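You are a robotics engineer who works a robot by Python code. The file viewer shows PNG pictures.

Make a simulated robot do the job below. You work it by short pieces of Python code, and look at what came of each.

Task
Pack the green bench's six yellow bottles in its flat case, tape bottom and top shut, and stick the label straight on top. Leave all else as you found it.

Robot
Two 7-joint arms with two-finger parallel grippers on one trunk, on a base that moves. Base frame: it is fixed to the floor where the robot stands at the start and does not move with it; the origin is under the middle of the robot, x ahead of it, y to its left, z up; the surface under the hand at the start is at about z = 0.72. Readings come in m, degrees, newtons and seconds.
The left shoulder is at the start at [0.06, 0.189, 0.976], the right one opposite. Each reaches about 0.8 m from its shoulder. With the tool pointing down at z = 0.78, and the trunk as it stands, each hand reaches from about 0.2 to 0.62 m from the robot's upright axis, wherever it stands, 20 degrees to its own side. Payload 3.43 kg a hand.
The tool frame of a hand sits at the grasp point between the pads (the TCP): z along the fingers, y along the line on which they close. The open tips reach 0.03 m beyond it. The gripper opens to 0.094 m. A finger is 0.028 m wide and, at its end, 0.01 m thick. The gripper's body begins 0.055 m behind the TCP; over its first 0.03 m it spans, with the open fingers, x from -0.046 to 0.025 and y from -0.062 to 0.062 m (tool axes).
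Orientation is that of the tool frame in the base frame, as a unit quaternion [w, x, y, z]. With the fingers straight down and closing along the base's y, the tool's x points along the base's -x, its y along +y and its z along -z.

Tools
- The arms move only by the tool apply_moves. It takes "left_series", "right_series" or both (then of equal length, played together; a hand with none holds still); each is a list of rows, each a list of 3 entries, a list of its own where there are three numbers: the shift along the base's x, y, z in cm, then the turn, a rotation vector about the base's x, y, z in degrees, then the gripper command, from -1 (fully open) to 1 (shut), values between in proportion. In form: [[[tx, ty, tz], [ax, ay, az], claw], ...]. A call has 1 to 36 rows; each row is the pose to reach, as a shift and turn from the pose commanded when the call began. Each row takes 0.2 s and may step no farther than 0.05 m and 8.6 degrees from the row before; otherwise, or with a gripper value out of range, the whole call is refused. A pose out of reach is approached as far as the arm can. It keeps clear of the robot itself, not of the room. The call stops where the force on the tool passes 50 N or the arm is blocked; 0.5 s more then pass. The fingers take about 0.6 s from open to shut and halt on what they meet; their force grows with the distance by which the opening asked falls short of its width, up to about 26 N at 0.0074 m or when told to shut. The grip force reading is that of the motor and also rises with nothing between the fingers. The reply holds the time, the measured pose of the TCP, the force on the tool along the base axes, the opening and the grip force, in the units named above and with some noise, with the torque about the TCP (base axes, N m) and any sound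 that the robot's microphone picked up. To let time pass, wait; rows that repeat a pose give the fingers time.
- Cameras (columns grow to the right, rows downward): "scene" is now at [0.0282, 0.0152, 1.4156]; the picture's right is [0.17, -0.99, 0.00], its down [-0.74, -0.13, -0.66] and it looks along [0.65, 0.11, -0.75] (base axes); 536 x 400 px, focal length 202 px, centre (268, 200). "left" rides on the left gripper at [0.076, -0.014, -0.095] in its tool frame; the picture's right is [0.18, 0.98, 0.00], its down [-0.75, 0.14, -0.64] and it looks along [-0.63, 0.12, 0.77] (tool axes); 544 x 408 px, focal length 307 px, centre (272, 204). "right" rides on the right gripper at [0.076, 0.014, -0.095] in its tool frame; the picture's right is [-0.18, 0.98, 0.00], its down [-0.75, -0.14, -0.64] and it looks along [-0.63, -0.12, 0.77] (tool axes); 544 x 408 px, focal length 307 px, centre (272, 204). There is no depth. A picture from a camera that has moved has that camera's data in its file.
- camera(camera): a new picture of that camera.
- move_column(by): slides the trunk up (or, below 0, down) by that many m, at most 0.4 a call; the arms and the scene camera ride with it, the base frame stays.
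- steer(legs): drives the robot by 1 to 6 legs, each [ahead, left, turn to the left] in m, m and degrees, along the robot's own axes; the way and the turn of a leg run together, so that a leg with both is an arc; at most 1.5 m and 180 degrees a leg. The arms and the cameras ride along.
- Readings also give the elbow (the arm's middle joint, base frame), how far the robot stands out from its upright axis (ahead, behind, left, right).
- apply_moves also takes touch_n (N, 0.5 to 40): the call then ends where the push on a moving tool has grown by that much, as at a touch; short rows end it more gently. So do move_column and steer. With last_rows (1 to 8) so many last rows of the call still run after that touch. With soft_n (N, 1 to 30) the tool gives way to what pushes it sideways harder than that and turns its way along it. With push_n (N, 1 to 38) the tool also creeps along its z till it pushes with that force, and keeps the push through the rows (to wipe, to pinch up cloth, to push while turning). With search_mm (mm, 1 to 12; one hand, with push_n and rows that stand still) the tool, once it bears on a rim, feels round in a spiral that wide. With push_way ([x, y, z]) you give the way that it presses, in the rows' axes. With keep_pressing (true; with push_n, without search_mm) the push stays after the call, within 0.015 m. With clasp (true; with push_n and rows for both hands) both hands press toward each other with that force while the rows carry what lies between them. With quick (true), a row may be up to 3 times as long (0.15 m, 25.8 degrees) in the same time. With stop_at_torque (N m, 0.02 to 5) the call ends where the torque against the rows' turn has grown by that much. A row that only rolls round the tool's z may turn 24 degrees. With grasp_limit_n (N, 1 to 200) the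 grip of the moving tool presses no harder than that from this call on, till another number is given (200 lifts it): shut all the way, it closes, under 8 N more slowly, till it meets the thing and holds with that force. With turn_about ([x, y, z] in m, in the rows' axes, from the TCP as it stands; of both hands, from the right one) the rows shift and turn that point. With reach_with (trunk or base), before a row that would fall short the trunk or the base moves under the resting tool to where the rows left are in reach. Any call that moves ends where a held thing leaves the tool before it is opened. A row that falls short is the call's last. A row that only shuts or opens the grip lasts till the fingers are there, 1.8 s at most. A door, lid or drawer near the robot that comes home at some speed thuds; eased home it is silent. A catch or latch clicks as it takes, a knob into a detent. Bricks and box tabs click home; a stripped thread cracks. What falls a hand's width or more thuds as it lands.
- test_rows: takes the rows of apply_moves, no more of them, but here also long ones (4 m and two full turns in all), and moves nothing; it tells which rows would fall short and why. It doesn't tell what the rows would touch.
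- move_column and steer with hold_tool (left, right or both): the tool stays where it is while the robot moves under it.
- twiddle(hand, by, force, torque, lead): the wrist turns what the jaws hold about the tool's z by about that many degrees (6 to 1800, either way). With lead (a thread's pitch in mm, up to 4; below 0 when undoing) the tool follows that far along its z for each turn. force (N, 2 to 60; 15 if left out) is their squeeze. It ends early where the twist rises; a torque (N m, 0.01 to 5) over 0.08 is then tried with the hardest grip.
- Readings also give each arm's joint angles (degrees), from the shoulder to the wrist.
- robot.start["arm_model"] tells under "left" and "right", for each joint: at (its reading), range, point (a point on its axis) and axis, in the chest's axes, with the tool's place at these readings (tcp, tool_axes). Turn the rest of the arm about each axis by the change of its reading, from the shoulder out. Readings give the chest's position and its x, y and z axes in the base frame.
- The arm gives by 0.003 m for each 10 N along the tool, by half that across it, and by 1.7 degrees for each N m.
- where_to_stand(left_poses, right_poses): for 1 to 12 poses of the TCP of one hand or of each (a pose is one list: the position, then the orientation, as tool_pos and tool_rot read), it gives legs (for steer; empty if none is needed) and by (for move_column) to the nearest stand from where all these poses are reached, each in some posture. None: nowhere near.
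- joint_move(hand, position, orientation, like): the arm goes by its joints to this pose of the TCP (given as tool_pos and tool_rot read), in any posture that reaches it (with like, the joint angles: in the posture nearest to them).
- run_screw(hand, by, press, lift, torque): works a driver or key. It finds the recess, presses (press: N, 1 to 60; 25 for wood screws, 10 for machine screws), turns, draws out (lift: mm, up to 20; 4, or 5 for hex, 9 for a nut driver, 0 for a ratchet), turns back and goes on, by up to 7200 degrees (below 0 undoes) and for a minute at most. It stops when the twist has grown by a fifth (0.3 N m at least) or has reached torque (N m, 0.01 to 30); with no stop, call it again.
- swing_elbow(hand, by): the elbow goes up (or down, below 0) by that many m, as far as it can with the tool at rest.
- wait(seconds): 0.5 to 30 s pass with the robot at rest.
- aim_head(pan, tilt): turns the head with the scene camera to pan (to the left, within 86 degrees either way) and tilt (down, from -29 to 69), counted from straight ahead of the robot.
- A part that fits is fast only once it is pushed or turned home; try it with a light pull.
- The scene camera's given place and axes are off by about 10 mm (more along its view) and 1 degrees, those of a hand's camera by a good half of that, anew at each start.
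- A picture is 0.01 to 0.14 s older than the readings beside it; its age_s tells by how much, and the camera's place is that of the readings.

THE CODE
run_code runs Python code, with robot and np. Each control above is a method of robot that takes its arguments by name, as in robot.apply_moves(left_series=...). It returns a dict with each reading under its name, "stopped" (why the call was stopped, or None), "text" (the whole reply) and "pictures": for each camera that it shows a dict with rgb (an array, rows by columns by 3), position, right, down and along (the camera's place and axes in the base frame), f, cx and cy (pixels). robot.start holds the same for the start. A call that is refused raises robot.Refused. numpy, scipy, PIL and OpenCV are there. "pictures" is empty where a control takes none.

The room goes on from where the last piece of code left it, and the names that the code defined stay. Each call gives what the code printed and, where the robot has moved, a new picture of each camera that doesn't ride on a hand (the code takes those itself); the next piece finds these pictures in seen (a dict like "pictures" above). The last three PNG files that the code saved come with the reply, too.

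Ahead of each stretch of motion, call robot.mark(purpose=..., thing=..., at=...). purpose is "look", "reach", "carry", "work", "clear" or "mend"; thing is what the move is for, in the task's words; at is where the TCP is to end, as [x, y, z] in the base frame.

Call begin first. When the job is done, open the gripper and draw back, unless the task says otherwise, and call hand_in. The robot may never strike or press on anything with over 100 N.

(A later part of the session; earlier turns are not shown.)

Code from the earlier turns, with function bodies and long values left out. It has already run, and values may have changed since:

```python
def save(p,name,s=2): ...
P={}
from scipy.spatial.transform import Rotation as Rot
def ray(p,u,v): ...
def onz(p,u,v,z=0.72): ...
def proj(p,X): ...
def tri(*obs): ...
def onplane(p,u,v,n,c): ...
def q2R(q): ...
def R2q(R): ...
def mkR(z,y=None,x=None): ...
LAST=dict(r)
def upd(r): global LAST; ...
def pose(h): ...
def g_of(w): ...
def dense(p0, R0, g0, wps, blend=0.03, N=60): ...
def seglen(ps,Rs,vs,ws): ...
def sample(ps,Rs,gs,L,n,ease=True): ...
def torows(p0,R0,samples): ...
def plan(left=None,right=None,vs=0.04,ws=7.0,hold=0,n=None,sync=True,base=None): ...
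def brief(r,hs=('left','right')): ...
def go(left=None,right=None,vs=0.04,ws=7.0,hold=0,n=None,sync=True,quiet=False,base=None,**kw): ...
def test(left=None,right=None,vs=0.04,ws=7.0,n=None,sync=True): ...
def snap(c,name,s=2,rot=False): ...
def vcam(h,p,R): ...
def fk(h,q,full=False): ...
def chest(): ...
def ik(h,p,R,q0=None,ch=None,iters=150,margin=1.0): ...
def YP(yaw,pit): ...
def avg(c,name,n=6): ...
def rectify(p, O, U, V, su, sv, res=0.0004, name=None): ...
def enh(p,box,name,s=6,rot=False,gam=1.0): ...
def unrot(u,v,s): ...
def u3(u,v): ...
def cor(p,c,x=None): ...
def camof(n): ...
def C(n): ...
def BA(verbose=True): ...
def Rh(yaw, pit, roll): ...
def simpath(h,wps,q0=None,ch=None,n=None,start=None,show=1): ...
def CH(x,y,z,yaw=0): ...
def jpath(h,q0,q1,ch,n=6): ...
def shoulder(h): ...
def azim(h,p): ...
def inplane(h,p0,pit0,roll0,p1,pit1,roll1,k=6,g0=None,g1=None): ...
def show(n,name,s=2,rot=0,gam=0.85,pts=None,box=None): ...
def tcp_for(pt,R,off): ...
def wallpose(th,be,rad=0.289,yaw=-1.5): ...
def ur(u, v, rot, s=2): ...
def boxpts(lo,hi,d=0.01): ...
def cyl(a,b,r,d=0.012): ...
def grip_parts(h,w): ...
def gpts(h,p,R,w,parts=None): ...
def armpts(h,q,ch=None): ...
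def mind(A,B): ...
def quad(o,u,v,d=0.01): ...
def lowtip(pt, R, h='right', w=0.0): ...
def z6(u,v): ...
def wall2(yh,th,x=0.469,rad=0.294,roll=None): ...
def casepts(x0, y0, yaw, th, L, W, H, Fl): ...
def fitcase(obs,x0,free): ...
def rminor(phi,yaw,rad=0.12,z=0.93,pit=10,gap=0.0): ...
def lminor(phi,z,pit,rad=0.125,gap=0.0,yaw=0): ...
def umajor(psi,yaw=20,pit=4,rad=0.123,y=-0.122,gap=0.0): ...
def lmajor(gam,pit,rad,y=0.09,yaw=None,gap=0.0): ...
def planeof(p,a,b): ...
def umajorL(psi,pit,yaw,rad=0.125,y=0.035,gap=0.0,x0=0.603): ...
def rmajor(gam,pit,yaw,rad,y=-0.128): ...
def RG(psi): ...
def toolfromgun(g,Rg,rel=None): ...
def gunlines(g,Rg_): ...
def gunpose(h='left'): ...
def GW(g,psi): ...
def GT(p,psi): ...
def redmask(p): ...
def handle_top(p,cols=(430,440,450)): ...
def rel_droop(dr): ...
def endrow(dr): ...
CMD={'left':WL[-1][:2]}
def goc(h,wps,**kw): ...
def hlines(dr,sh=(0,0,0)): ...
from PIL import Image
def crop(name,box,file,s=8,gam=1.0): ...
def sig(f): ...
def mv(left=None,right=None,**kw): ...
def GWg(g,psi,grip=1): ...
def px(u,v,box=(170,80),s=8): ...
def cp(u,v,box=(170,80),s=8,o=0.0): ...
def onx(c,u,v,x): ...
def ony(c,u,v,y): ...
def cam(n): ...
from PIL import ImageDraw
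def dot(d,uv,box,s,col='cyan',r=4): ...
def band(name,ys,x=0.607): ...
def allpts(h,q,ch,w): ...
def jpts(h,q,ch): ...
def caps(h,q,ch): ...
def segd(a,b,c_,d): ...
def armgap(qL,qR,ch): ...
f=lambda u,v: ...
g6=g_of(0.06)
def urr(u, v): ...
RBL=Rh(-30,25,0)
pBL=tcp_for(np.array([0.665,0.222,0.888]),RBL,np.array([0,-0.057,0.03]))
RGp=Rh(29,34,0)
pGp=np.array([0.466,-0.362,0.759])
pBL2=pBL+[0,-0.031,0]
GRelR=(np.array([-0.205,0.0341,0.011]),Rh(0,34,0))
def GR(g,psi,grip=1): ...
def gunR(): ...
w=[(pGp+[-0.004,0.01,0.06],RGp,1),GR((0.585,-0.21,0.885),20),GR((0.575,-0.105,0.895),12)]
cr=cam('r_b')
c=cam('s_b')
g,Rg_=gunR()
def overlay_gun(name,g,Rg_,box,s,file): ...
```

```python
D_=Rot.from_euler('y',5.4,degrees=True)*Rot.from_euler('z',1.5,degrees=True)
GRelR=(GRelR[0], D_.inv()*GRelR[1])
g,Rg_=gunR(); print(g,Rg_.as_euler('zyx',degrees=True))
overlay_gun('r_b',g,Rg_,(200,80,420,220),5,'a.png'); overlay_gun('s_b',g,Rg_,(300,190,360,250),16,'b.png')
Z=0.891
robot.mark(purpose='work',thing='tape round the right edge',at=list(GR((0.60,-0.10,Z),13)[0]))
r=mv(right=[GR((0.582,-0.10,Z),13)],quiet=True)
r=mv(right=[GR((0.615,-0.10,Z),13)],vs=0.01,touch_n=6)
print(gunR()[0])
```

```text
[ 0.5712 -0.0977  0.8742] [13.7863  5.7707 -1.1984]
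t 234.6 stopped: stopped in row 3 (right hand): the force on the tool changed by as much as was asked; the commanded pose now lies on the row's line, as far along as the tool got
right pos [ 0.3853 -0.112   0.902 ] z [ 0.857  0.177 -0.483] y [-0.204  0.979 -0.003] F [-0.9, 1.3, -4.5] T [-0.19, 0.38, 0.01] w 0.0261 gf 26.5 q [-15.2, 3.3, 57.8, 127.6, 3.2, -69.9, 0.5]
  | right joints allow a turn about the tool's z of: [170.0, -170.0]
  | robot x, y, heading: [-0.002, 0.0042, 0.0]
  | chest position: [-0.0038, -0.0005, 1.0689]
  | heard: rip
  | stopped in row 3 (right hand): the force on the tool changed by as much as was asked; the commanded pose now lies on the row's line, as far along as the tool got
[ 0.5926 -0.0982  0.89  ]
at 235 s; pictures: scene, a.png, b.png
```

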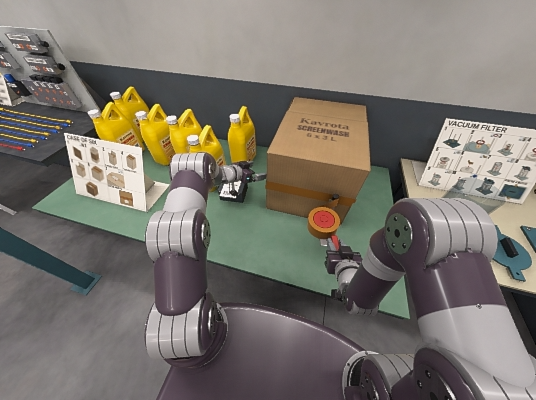

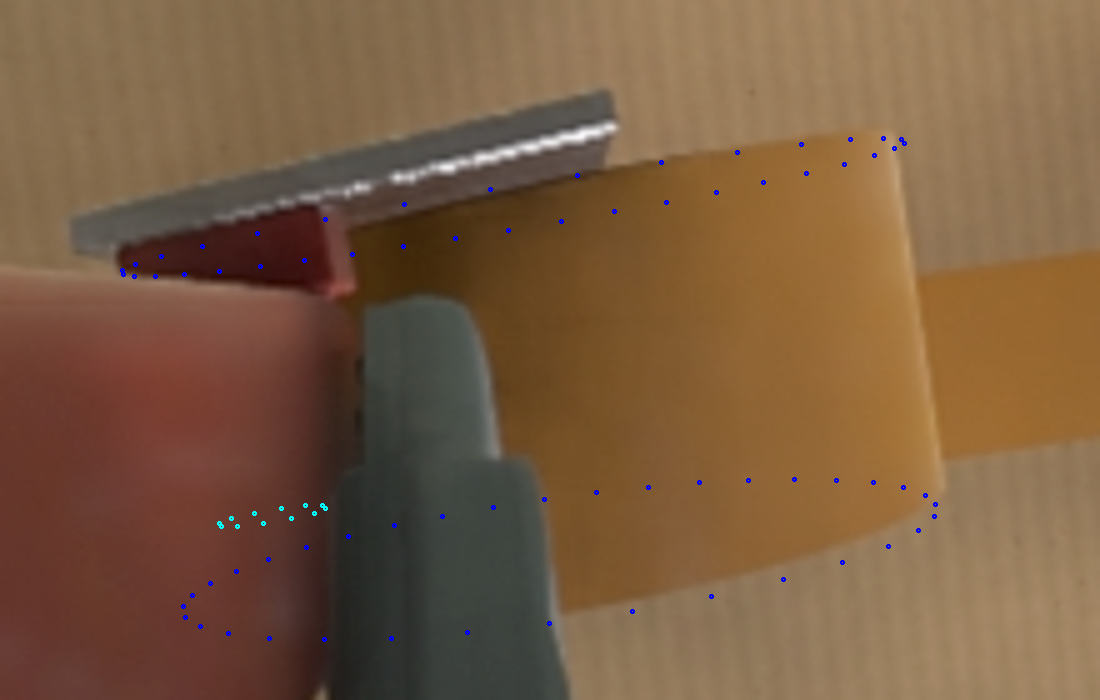

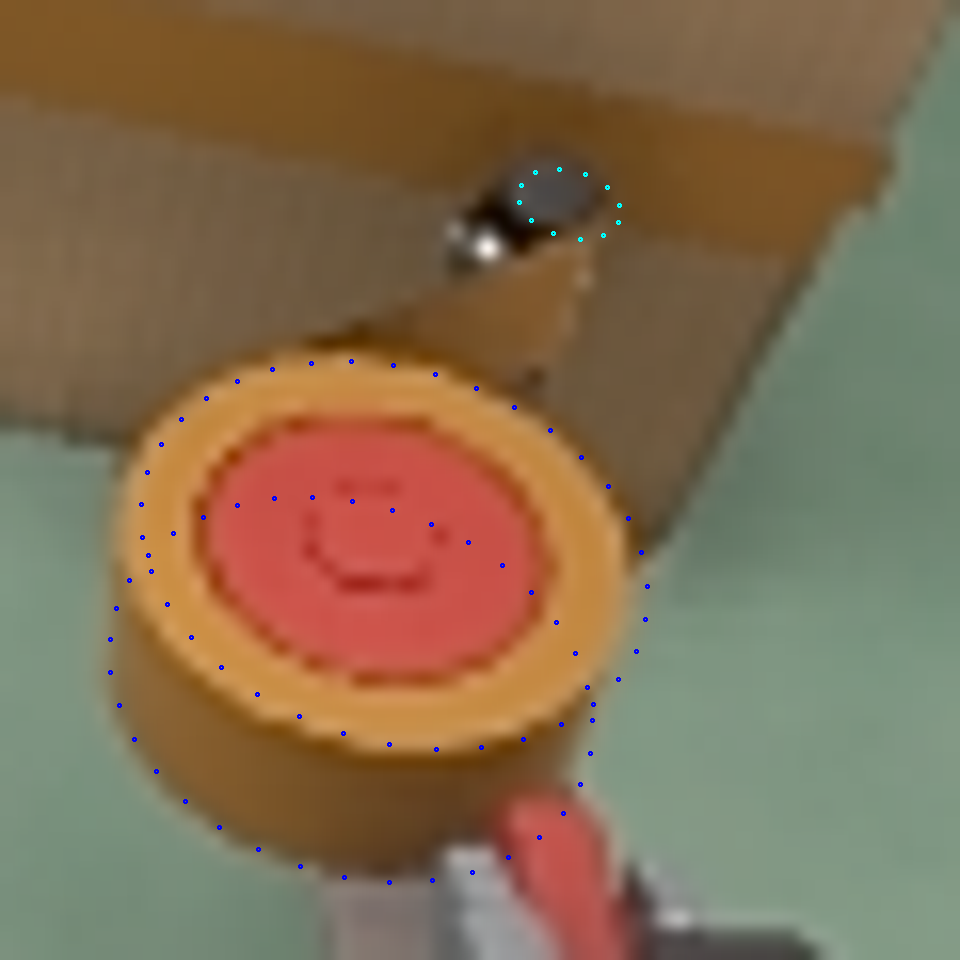

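```python
w=[GR((0.597,-0.105,Z),13),GR((0.597,-0.168,Z),16),GR((0.598,-0.192,Z),20),GR((0.604,-0.191,Z),40),GR((0.612,-0.188,Z),60)]
test(right=w)
r=mv(right=w,vs=0.02,ws=6)
print(gunR()[0])
avg('scene','s_b',6); overlay_gun('s_b',*gunR(),(320,180,380,240),16,'b.png')
avg('right','r_b',3); overlay_gun('r_b',*gunR(),(150,40,450,260),3,'a.png')
```

```text
9 rows: every row is in reach
t 238.1 stopped: None
right pos [ 0.4792 -0.3477  0.9013] z [ 0.464  0.743 -0.481] y [-0.849  0.528 -0.004] F [0.2, 0.1, -4.8] T [-0.32, 0.09, 0.0] w 0.026 gf 26.2 q [43.4, 45.0, 23.2, 78.3, -115.6, -72.3, 34.4]
  | right joints allow a turn about the tool's z of: [140.0, -220.0]
  | robot x, y, heading: [-0.0021, 0.0042, 0.0]
  | chest position: [-0.0023, -0.0022, 1.0687]
  | heard: rip
[ 0.6123 -0.1881  0.8898]
at 238 s; pictures: scene, b.png, a.png
```

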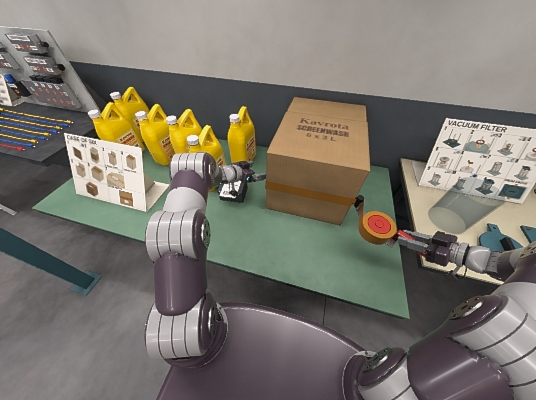

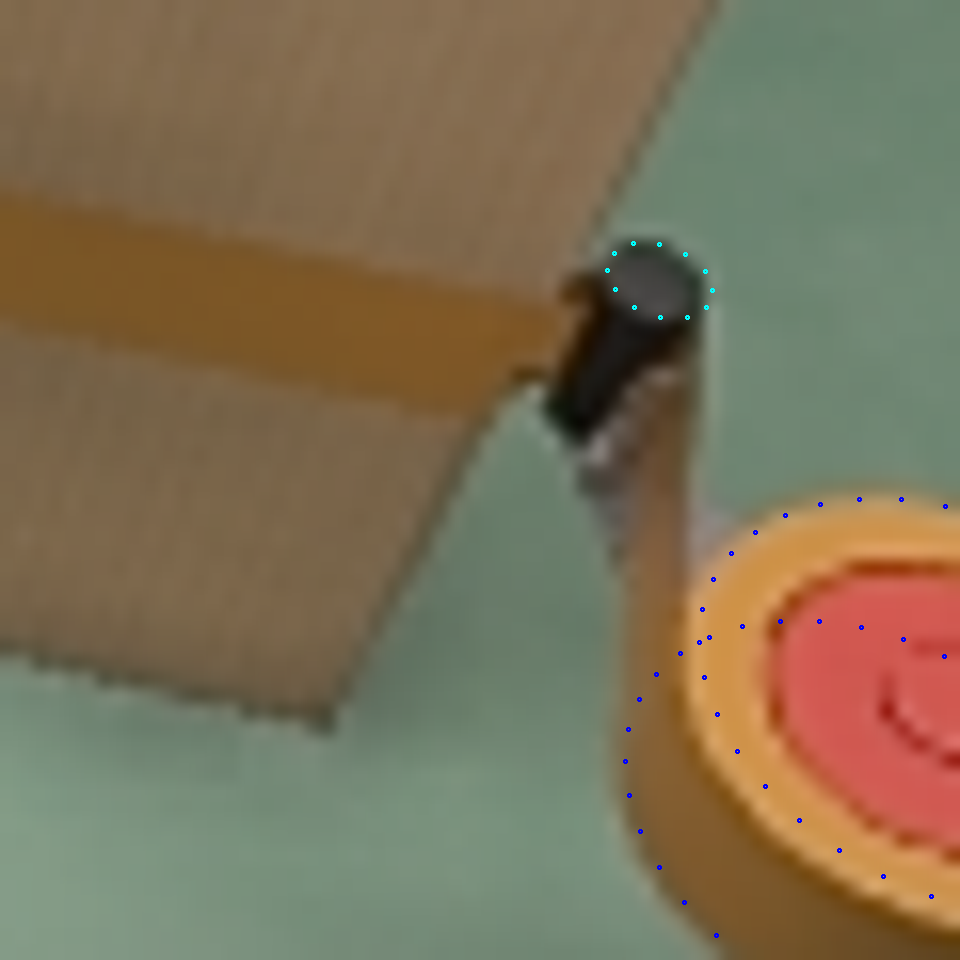

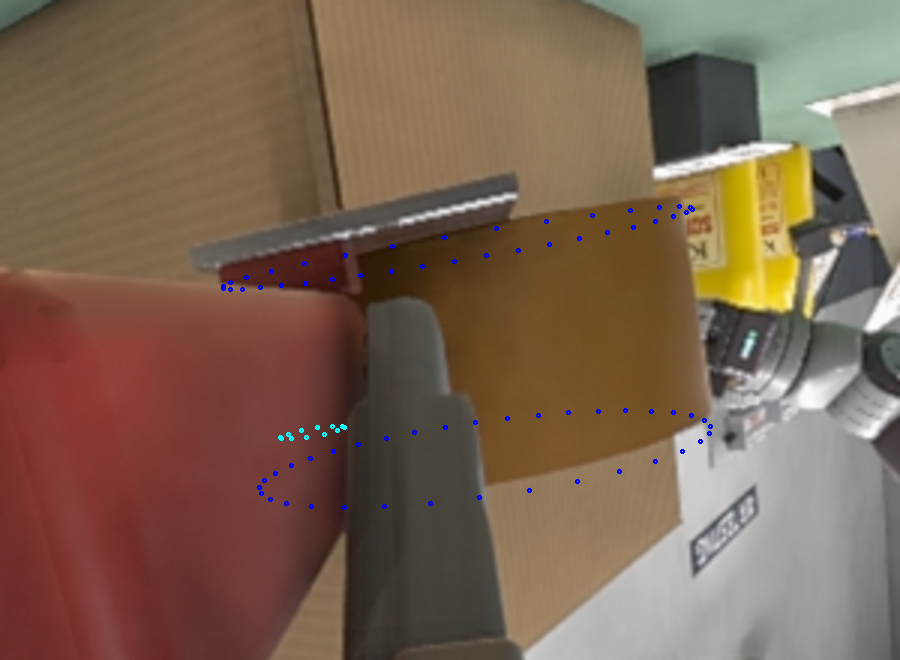

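```python
robot.mark(purpose='work',thing='tape tail on the end wall',at=list(GR((0.675,-0.168,Z),60)[0]))
r=mv(right=[GR((0.611,-0.169,Z),60)],vs=0.008,hold=2)
print(gunR()[0]); brief(r,('left',))
```

```text
t 239.3 stopped: None
right pos [ 0.4799 -0.3321  0.9027] z [ 0.479  0.738 -0.475] y [-0.838  0.545  0.002] F [-0.4, -4.2, -3.9] T [-0.31, 0.11, -0.64] w 0.0261 gf 26.0 q [42.0, 42.4, 25.0, 81.6, -112.6, -70.4, 32.7]
  | right joints allow a turn about the tool's z of: [140.0, -210.0]
  | robot x, y, heading: [-0.0021, 0.0042, 0.0]
  | chest position: [-0.0023, -0.0024, 1.0687]
  | heard: rip
[ 0.6162 -0.1752  0.8925]
t 239.3 stopped: None
left pos [0.6704 0.2579 0.8988] z [ 0.787 -0.449 -0.423] y [0.496 0.868 0.002] F [0.4, 3.8, -1.2] T [0.0, -0.02, 0.01] w 0.0933 gf 0.0 q [19.9, 50.4, 24.3, 66.8, -73.8, -45.9, 40.9]
  | right joints allow a turn about the tool's z of: [140.0, -210.0]
  | robot x, y, heading: [-0.0021, 0.0042, 0.0]
  | chest position: [-0.0023, -0.0024, 1.0687]
  | heard: rip
at 239 s; pictures: scene
```

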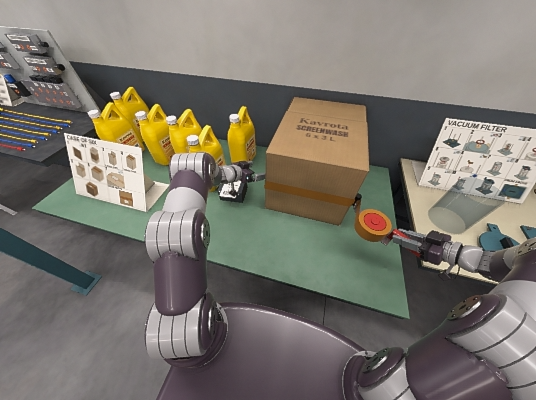

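```python
r=mv(right=[GR((0.612,-0.164,Z),60),GR((0.625,-0.162,Z),60),GR((0.672,-0.163,Z),60)],vs=0.01,hold=2)
print(gunR()[0]); brief(r,('left',))
avg('right','r_b',3); show('r_b','a.png')
```

```text
t 241.3 stopped: None
right pos [ 0.5401 -0.3265  0.9027] z [ 0.477  0.737 -0.478] y [-0.838  0.545  0.004] F [-0.9, -6.9, -3.0] T [-0.35, 0.13, -0.85] w 0.0264 gf 25.5 q [36.6, 50.5, 19.6, 71.2, -111.4, -70.2, 41.7]
  | right joints allow a turn about the tool's z of: [130.0, -220.0]
  | robot x, y, heading: [-0.0021, 0.0042, 0.0]
  | chest position: [-0.0021, -0.0024, 1.0687]
  | heard: rip
[ 0.6764 -0.1696  0.8917]
t 241.3 stopped: None
left pos [0.6703 0.2584 0.8988] z [ 0.788 -0.449 -0.422] y [0.496 0.868 0.002] F [0.5, 5.3, -0.8] T [0.04, -0.02, -0.01] w 0.0932 gf 0.0 q [19.9, 50.4, 24.4, 66.9, -73.8, -45.9, 40.8]
  | right joints allow a turn about the tool's z of: [130.0, -220.0]
  | robot x, y, heading: [-0.0021, 0.0042, 0.0]
  | chest position: [-0.0021, -0.0024, 1.0687]
  | heard: rip
at 241 s; pictures: scene, a.png
```

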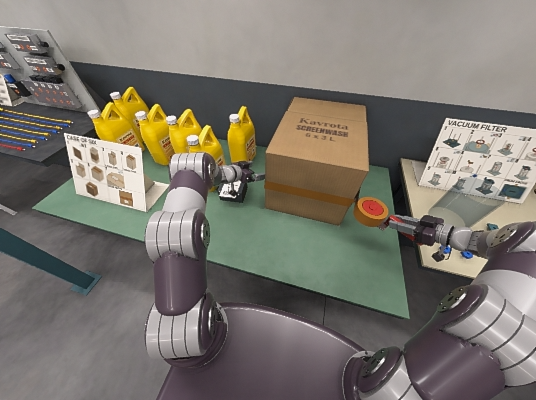

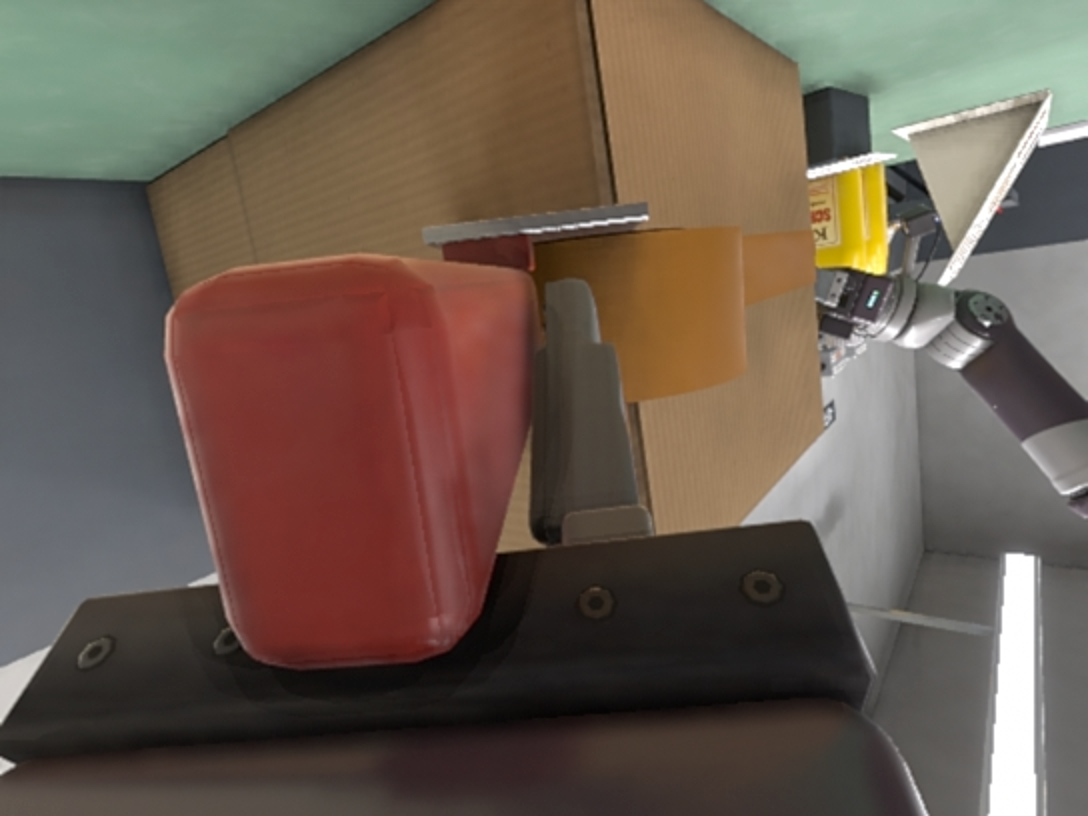

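```python
robot.mark(purpose='work',thing='cut the tape',at=list(GR((0.670,-0.207,Z),30)[0]))
r=mv(right=[GR((0.676,-0.178,Z),53),GR((0.674,-0.192,Z),41),GR((0.670,-0.207,Z),30)],vs=0.03,ws=7)
GP=np.array([0.603,-0.345,0.749]); PSP=0
robot.mark(purpose='carry',thing='tape gun',at=list(GR(GP,PSP)[0]))
w=[GR((0.63,-0.30,0.85),12),GR(GP+[0,0,0.03],PSP)]
test(right=w)
r=mv(right=w,vs=0.035)
avg('right','r_b',3); show('r_b','a.png',rot=180)
```

```text
t 242.8 stopped: None
right pos [ 0.4756 -0.2803  0.9022] z [ 0.768  0.429 -0.476] y [-0.484  0.875  0.007] F [0.9, 0.1, -3.9] T [-0.24, 0.29, 0.0] w 0.026 gf 26.1 q [34.2, 22.9, 40.1, 103.5, -71.0, -56.3, 15.0]
  | right joints allow a turn about the tool's z of: [160.0, -210.0]
  | robot x, y, heading: [-0.0021, 0.0042, 0.0]
  | chest position: [-0.0023, -0.0018, 1.0687]
5 rows: every row is in reach
t 244.9 stopped: None
right pos [ 0.3979 -0.3108  0.7904] z [ 0.877 -0.022 -0.48 ] y [0.027 1.    0.005] F [0.3, 0.0, -3.2] T [-0.07, 0.37, 0.03] w 0.026 gf 26.0 q [35.4, 31.1, 62.5, 101.9, -30.6, -74.5, -8.7]
  | right joints allow a turn about the tool's z of: [180.0, -170.0]
  | robot x, y, heading: [-0.0021, 0.0042, 0.0]
  | chest position: [-0.0026, -0.0017, 1.0687]
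  | heard: snap
at 245 s; pictures: scene, a.png
```

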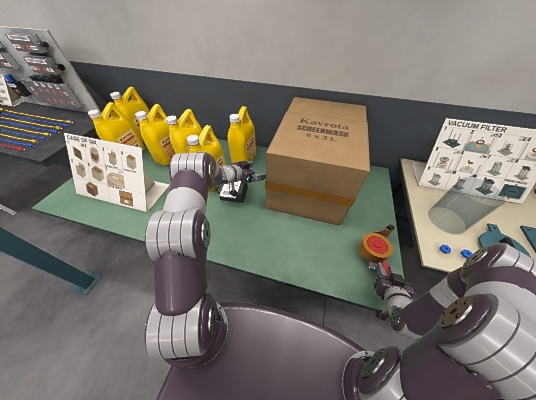

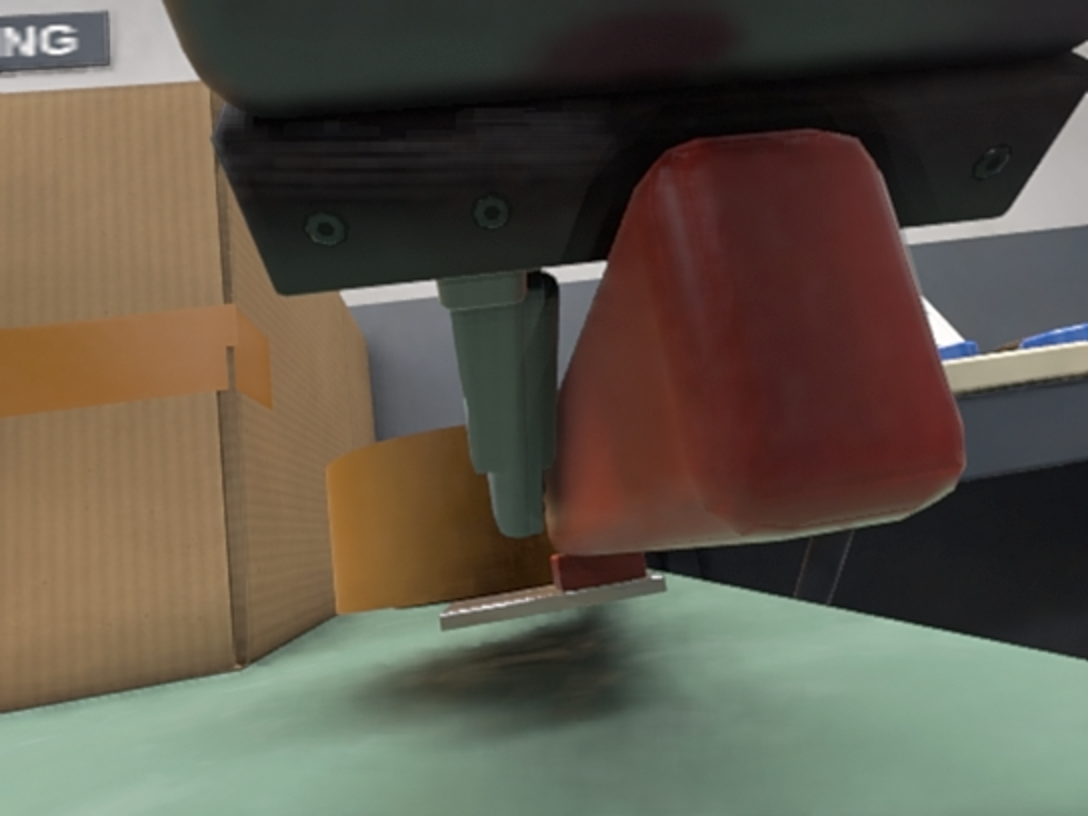

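```python
r=mv(right=[GR(GP+[-0.005,0,0.008],PSP)],vs=0.025,quiet=True)
r=mv(right=[GR(GP+[-0.005,0,-0.006],PSP)],vs=0.008,touch_n=4)
print(gunR()[0])
pR,RR_=pose('right'); CMD.pop('right',None)
robot.mark(purpose='clear',thing='tape gun',at=list(pR+[0,0,0.08]))
r=mv(right=[(pR,RR_,g6)],n=1,quiet=True)
r=mv(right=[(pR+[-0.003,0,0.05],RR_,g6),(np.array([0.45,-0.29,0.89]),Rh(10,25,0),1)])
avg('scene','s_c',8); show('s_c','a.png'); crop('s_c',(70,70,280,210),'b.png',5,0.9); avg('right','r_c',3); show('r_c','c.png',rot=180)
```

```text
t 246.7 stopped: stopped in row 2 (right hand): the force on the tool changed by as much as was asked; the commanded pose now lies on the row's line, as far along as the tool got
right pos [ 0.3929 -0.3117  0.7633] z [ 0.883 -0.023 -0.469] y [0.029 1.    0.006] F [0.6, -0.3, -0.7] T [-0.06, 0.29, 0.02] w 0.026 gf 25.9 q [36.7, 37.5, 64.4, 96.2, -31.6, -77.2, -10.3]
  | right joints allow a turn about the tool's z of: [180.0, -170.0]
  | robot x, y, heading: [-0.0021, 0.0042, 0.0]
  | chest position: [-0.0028, -0.0018, 1.0683]
  | stopped in row 2 (right hand): the force on the tool changed by as much as was asked; the commanded pose now lies on the row's line, as far along as the tool got
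[ 0.5979 -0.3464  0.7543]
t 249.5 stopped: None
right pos [ 0.4498 -0.2893  0.8914] z [ 0.889  0.157 -0.43 ] y [-0.175  0.985 -0.002] F [-1.6, -0.2, -0.2] T [0.04, -0.02, 0.02] w 0.0 gf 20.6 q [31.7, 16.9, 51.0, 110.3, -42.3, -63.3, 1.1]
  | right joints allow a turn about the tool's z of: [170.0, -190.0]
  | robot x, y, heading: [-0.0021, 0.0042, 0.0]
  | chest position: [-0.0028, -0.0019, 1.0685]
at 249 s; pictures: scene, a.png, b.png, c.png
```

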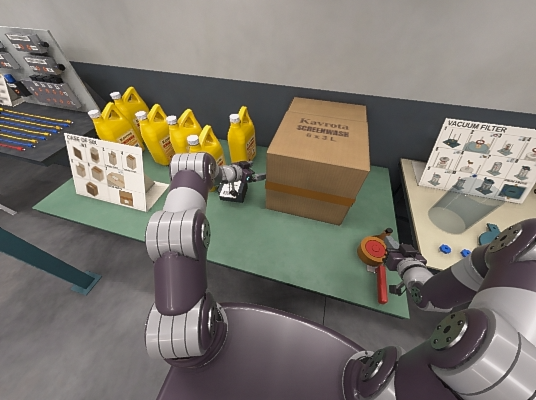

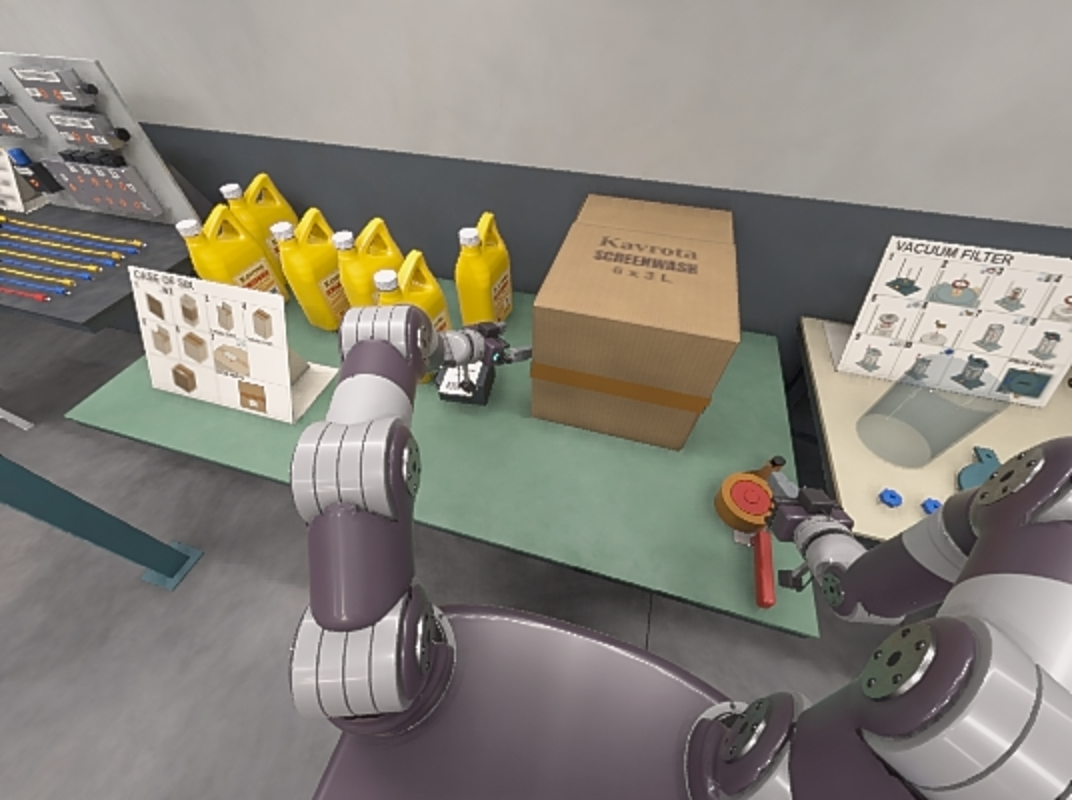

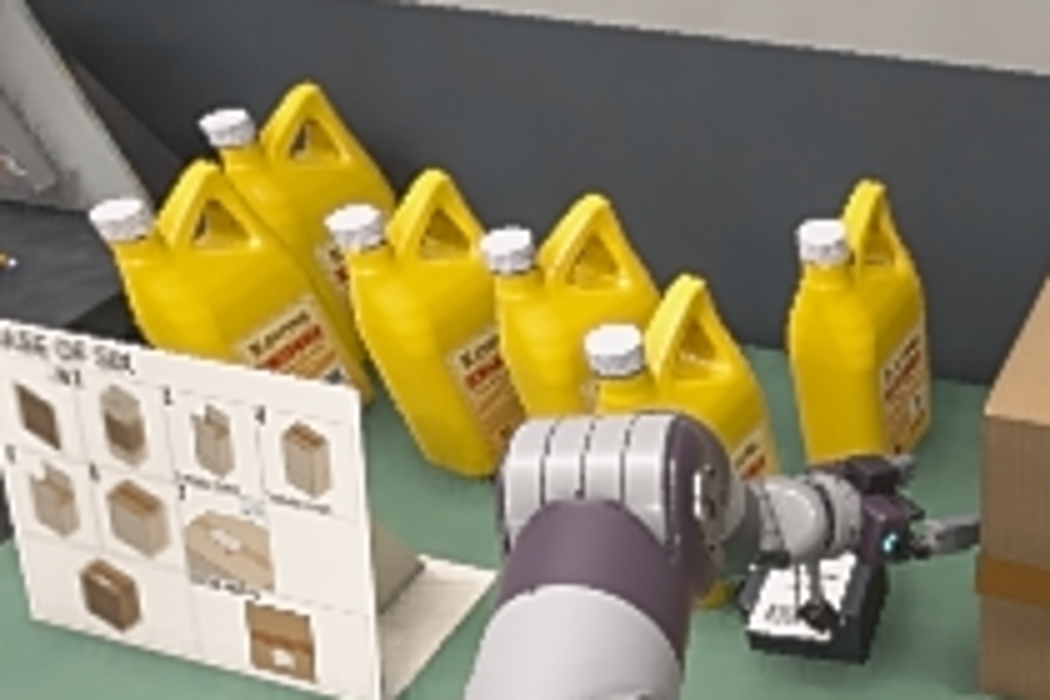

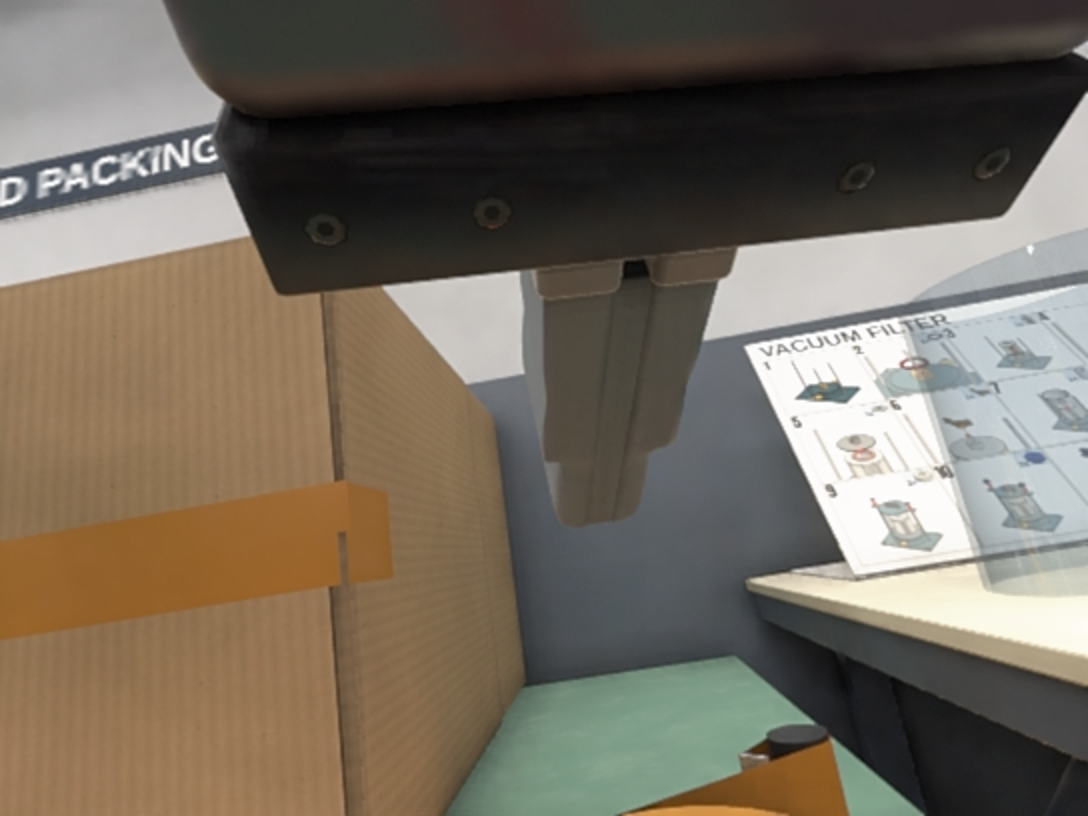

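```python
print(list(P.keys()))
crop('s_c',(80,80,265,180),'a.png',6,0.9); crop('s_g3',(20,70,205,170),'b.png',6,0.9)
```

```text
['scene0', 'left0', 'right0', 's1', 'l1', 's2', 'l2', 's3', 'r0', 'l3', 'lT', 'rT', 's4', 'l5', 'r5', 's5', 'l6', 'r6', 'l7', 'r7', 'l8', 'r8', 'l9', 'r9', 'l10', 'r10', 'l11', 'r11', 'l12', 'r12', 's12', 'r13', 's13', 'r14', 's14', 'l14', 's15', 's16', 's17', 's18', 'r18', 'r19', 's19', 'l20', 's20', 'r21', 's21', 'l22', 'l23', 'l24', 'l25', 'l26', 'r27', 's27', 'r28', 's28', 'l29', 'r29', 's29', 'l30', 'r30', 'r31', 'r32', 's32', 'r33', 's33', 'r34', 'l34', 's34', 'l35', 'l36', 'l37', 'r38', 's38', 'l38', 's39', 'l39', 's40', 'r40', 's41', 'l41', 'l42', 's43', 'l43', 'r43', 'r44', 'l44', 's44', 's_a', 'l_a', 'r_a', 'l_g1', 'l_g2', 'l_g3', 's_g3', 'l_b', 's_b', 'r_b', 's_c', 'r_c']
at 249 s; pictures: a.png, b.png
```

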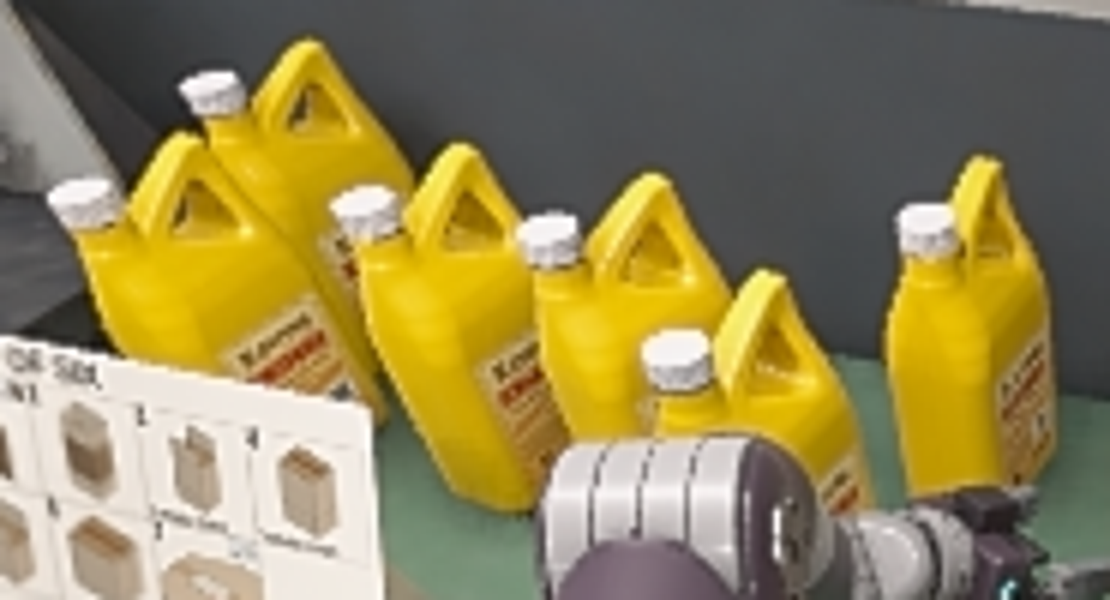

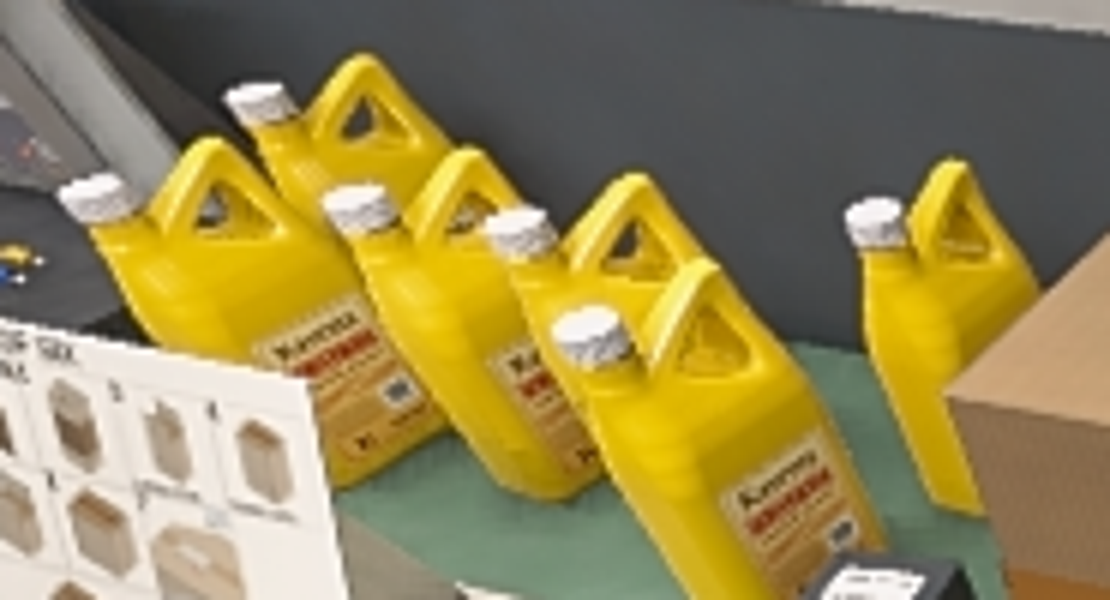

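```python
c1=cam('s_c'); c2=cam('s_g3')
f1=lambda u,v:(80+u/6,80+v/6); f2=lambda u,v:(20+u/6,70+v/6)
obsB={'A':(((677,345),(589,320)),((766,272),(700,259))),
 'B':(((926,216),(876,208)),((984,157),(954,160))),
 'C':(((548,226),(516,221)),((652,174),(635,175))),
 'D':(((364,199),(355,196)),((459,144),(468,148))),
 'E':(((82,191),(93,186)),((184,133),(213,138))),
 'F':(((211,82),(256,93)),((307,39),(364,54)))}
BOT={}
for k,(cp_,ap) in obsB.items():
    a=tri((c1,*f1(*cp_[0])),(c2,*f2(*cp_[1])))[0]; b=tri((c1,*f1(*ap[0])),(c2,*f2(*ap[1])))[0]
    a2=onz(c1,*f1(*cp_[0]),1.02); b2=onz(c1,*f1(*ap[0]),1.03)
    print(k,a.round(3),b.round(3),'|',a2.round(3),b2.round(3),round(np.degrees(np.arctan2(*(b2-a2)[1::-1])),1),np.linalg.norm((b2-a2)[:2]).round(3))
```

```text
A [0.668 0.527 1.018] [0.771 0.51  1.02 ] | [0.665 0.525 1.02 ] [0.756 0.499 1.03 ] -16.0 0.094
B [0.89  0.429 1.017] [0.994 0.417 1.018] | [0.883 0.426 1.02 ] [0.972 0.408 1.03 ] -11.5 0.09
C [0.789 0.709 1.018] [0.891 0.675 1.017] | [0.788 0.706 1.02 ] [0.87  0.658 1.03 ] -30.3 0.095
D [0.79  0.88  1.017] [0.902 0.871 1.014] | [0.786 0.875 1.02 ] [0.873 0.843 1.03 ] -19.9 0.093
E [0.738 1.111 1.018] [0.853 1.116 1.014] | [0.735 1.105 1.02 ] [0.827 1.082 1.03 ] -14.2 0.096
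F [0.942 1.164 1.017] [1.054 1.15  1.017] | [0.939 1.16  1.02 ] [1.026 1.119 1.03 ] -24.7 0.096
at 249 s; pictures: none, as the robot has not moved
```

```python
for k in P:
    if k[0] not in 'lr': continue
    try: c=cam(k)
    except Exception as e: c={kk:np.array(P[k][kk]) for kk in ('position','along')}
    al=c['along']; az=np.degrees(np.arctan2(al[1],al[0])); el=np.degrees(np.arcsin(al[2]))
    if abs(az)>70 or el<-45: print(k,c['position'].round(2),round(az),round(el))
print(robot.start.keys()); print(robot.start['text'])
print(robot.where_to_stand(left_poses=[[1.0,1.157,1.0]+list(R2q(Rh(-7,55,0)))]) if True else '')
```

```text
left0 [0.31 0.15 1.04] 11 -50
right0 [ 0.25 -0.07  1.03] -10 -50
r0 [ 0.25 -0.07  1.03] -10 -50
lT [ 0.07 -0.02 -0.1 ] 169 50
rT [ 0.08  0.03 -0.1 ] -170 50
l22 [0.34 0.07 0.86] 10 -50
l23 [0.37 0.07 0.88] 10 -49
l24 [0.45 0.16 0.85] -71 -48
l25 [0.45 0.16 0.86] -67 -47
l35 [0.51 0.3  0.82] 107 -6
l36 [0.5  0.34 0.77] 106 -5
l37 [0.5  0.34 0.83] 106 -6
r_a [ 0.61 -0.33  0.87] 74 3
dict_keys(['stopped', 'text', 't', 'left_tool_pos', 'left_tool_rot', 'left_ft_force', 'left_wrist_torque', 'left_gripper_width', 'left_gripper_force', 'left_joint angles', 'left_elbow', 'right_tool_pos', 'right_tool_rot', 'right_ft_force', 'right_wrist_torque', 'right_gripper_width', 'right_gripper_force', 'right_joint angles', 'right_elbow', 'trunk travel left (down, up)', 'robot x, y, heading', 'stands out', 'chest position', 'chest axes', 'head pan, tilt', 'pictures', 'arm_model'])
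t: 0.0
left_tool_pos: [0.3774, 0.1702, 0.9456]
left_tool_rot: [-0.001, 0.0, 1.0, 0.0]
left_ft_force: [-0.5, 0.2, 0.6]
left_wrist_torque: [0.0, 0.03, 0.0]
left_gripper_width: 0.0941
left_gripper_force: 0.0
left_joint angles: [-3.5, 1.6, 12.6, 111.5, 0.0, 54.4, 3.5]
left_elbow: [0.1361, 0.186, 1.2815]
right_tool_pos: [0.3358, -0.0982, 0.9263]
right_tool_rot: [0.0, 0.0, 1.0, 0.0]
right_ft_force: [-0.1, -0.8, 0.0]
right_wrist_torque: [-0.02, 0.0, -0.03]
right_gripper_width: 0.094
right_gripper_force: 0.1
right_joint angles: [-18.2, -2.1, 14.5, 118.4, 0.0, 49.3, 18.2]
right_elbow: [0.118, -0.1689, 1.2839]
trunk travel left (down, up): [-0.548, 0.442]
robot x, y, heading: [0.0007, 0.0032, 0.0]
stands out: [0.423, 0.23, 0.258, 0.271]
chest position: [0.0002, -0.0005, 0.9756]
chest axes: [[1.0, 0.0, -0.0008], [0.0, 1.0, -0.0002], [0.0008, 0.0002, 1.0]]
head pan, tilt: [9.7, 48.6]
{'stopped': None, 'text': 'legs: [[0.375, 0.825, 0.0]]\nby: 0.1', 'legs': [[0.375, 0.825, 0.0]], 'by': 0.1, 'pictures': {}}
at 249 s; pictures: scene
```

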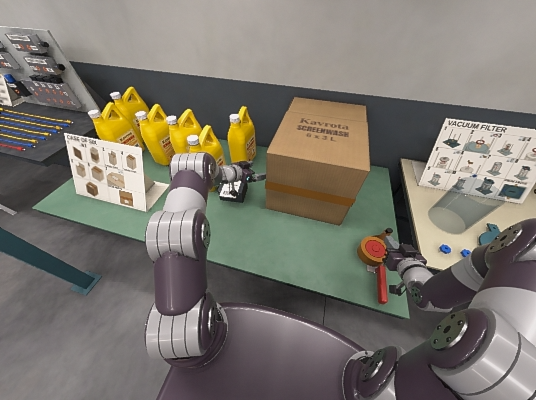

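```python
RCL=Rh(-22,18,0); RCR=Rh(22,18,0)
OL=np.array([0,-0.056,0.027]); OR_=np.array([0,0.056,0.027])
def pinL(x,z,y): return (tcp_for(np.array([x,y,z]),RCL,OL),RCL,-1)
def pinR(x,z,y): return (tcp_for(np.array([x,y,z]),RCR,OR_),RCR,-1)
print(pinL(0.845,0.886,0.192)[0],pinR(0.845,0.886,-0.161)[0])
ch=CH(0.118,0.015,1.069)
arc=[]
for th in (0,15,30,45,55):
    a=np.radians(34.5+th); arc.append((0.604+0.291*np.cos(a),0.7203+0.291*np.sin(a)))
arc+= [(0.58,1.025),(0.57,0.96)]
print(np.round(arc,3))
simpath('left',[pinL(x,z,0.192) for x,z in arc],ch=ch,start=pinL(0.72,0.886,0.2)[:2],show=3)
simpath('right',[pinR(x,z,-0.161) for x,z in arc],ch=ch,start=pinR(0.72,0.886,-0.17)[:2],show=3)
```

```text
[0.8422 0.2535 0.8943] [ 0.8422 -0.2225  0.8943]
[[0.844 0.885]
 [0.793 0.942]
 [0.729 0.983]
 [0.657 1.006]
 [0.607 1.011]
 [0.58  1.025]
 [0.57  0.96 ]]
0 [0.755 0.259 0.894] [ 18.  41.  38.  75. -50. -53.  21.] err 0.000 0.0 dq 24
3 [0.821 0.254 0.915] [ 15.  50.  28.  64. -55. -44.  32.] err 0.000 0.0 dq 6
6 [0.733 0.254 0.987] [ 18.  24.  37.  87. -54. -50.  27.] err 0.000 0.0 dq 8
9 [0.623 0.254 1.018] [ 25.   3.  43. 109. -56. -57.  21.] err 0.000 0.0 dq 7
12 [0.567 0.254 0.968] [ 30.   3.  52. 114. -56. -66.   9.] err 0.000 0.0 dq 7
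0 [ 0.755 -0.229  0.894] [ 18.  42.  35.  77. -49. -54.  20.] err 0.000 0.0 dq 33
3 [ 0.821 -0.223  0.915] [ 15.  51.  26.  65. -54. -45.  31.] err 0.000 0.0 dq 5
6 [ 0.733 -0.223  0.987] [ 18.  26.  34.  89. -53. -50.  26.] err 0.000 0.0 dq 8
9 [ 0.623 -0.223  1.018] [ 25.   5.  40. 111. -56. -57.  20.] err 0.000 0.0 dq 7
12 [ 0.567 -0.223  0.968] [ 30.   5.  50. 116. -55. -66.   8.] err 0.000 0.0 dq 7
at 249 s; pictures: none, as the robot has not moved
```

```python
CMD.clear()
robot.mark(purpose='reach',thing='case',at=list(pinR(0.845,0.886,-0.161)[0]))
pl_,Rl_=pose('left')
wl=[(pl_+[0.005,0.010,0],Rl_,-1),pinL(0.725,0.886,0.208)]
wr=[pinR(0.60,0.89,-0.20),pinR(0.725,0.886,-0.177)]
r=mv(left=wl,right=wr,quiet=True)
t0=LAST['t']
r=robot.steer(legs=[[0.12,0,0]]); upd(r); CMD.clear(); brief(r); print(r['t']-t0, r['stands out'])
avg('scene','s_d',4); show('s_d','a.png'); avg('left','l_d',2); show('l_d','b.png',rot=180); avg('right','r_d',2); show('r_d','c.png',rot=180)
```

```text
t 253.2 stopped: None
left pos [0.8399 0.2704 0.8941] z [ 0.881 -0.359 -0.308] y [ 0.376  0.927 -0.003] F [-0.3, -0.7, 0.2] T [-0.02, 0.02, -0.01] w 0.0939 gf 0.0 q [17.9, 60.2, 22.0, 55.4, -61.5, -44.1, 38.6]
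right pos [ 0.8412 -0.2378  0.8927] z [ 0.882  0.354 -0.311] y [-0.372  0.928  0.002] F [-0.2, 0.9, 0.0] T [0.01, 0.0, 0.01] w 0.0939 gf 0.0 q [14.0, 58.9, 22.0, 58.7, -55.4, -42.8, 34.2]
  | robot x, y, heading: [0.1133, -0.0039, 0.2]
  | chest position: [0.1162, -0.0025, 1.0693]
1.799999999999983 [0.78, 0.233, 0.405, 0.369]
at 253 s; pictures: scene, a.png, b.png, c.png
```

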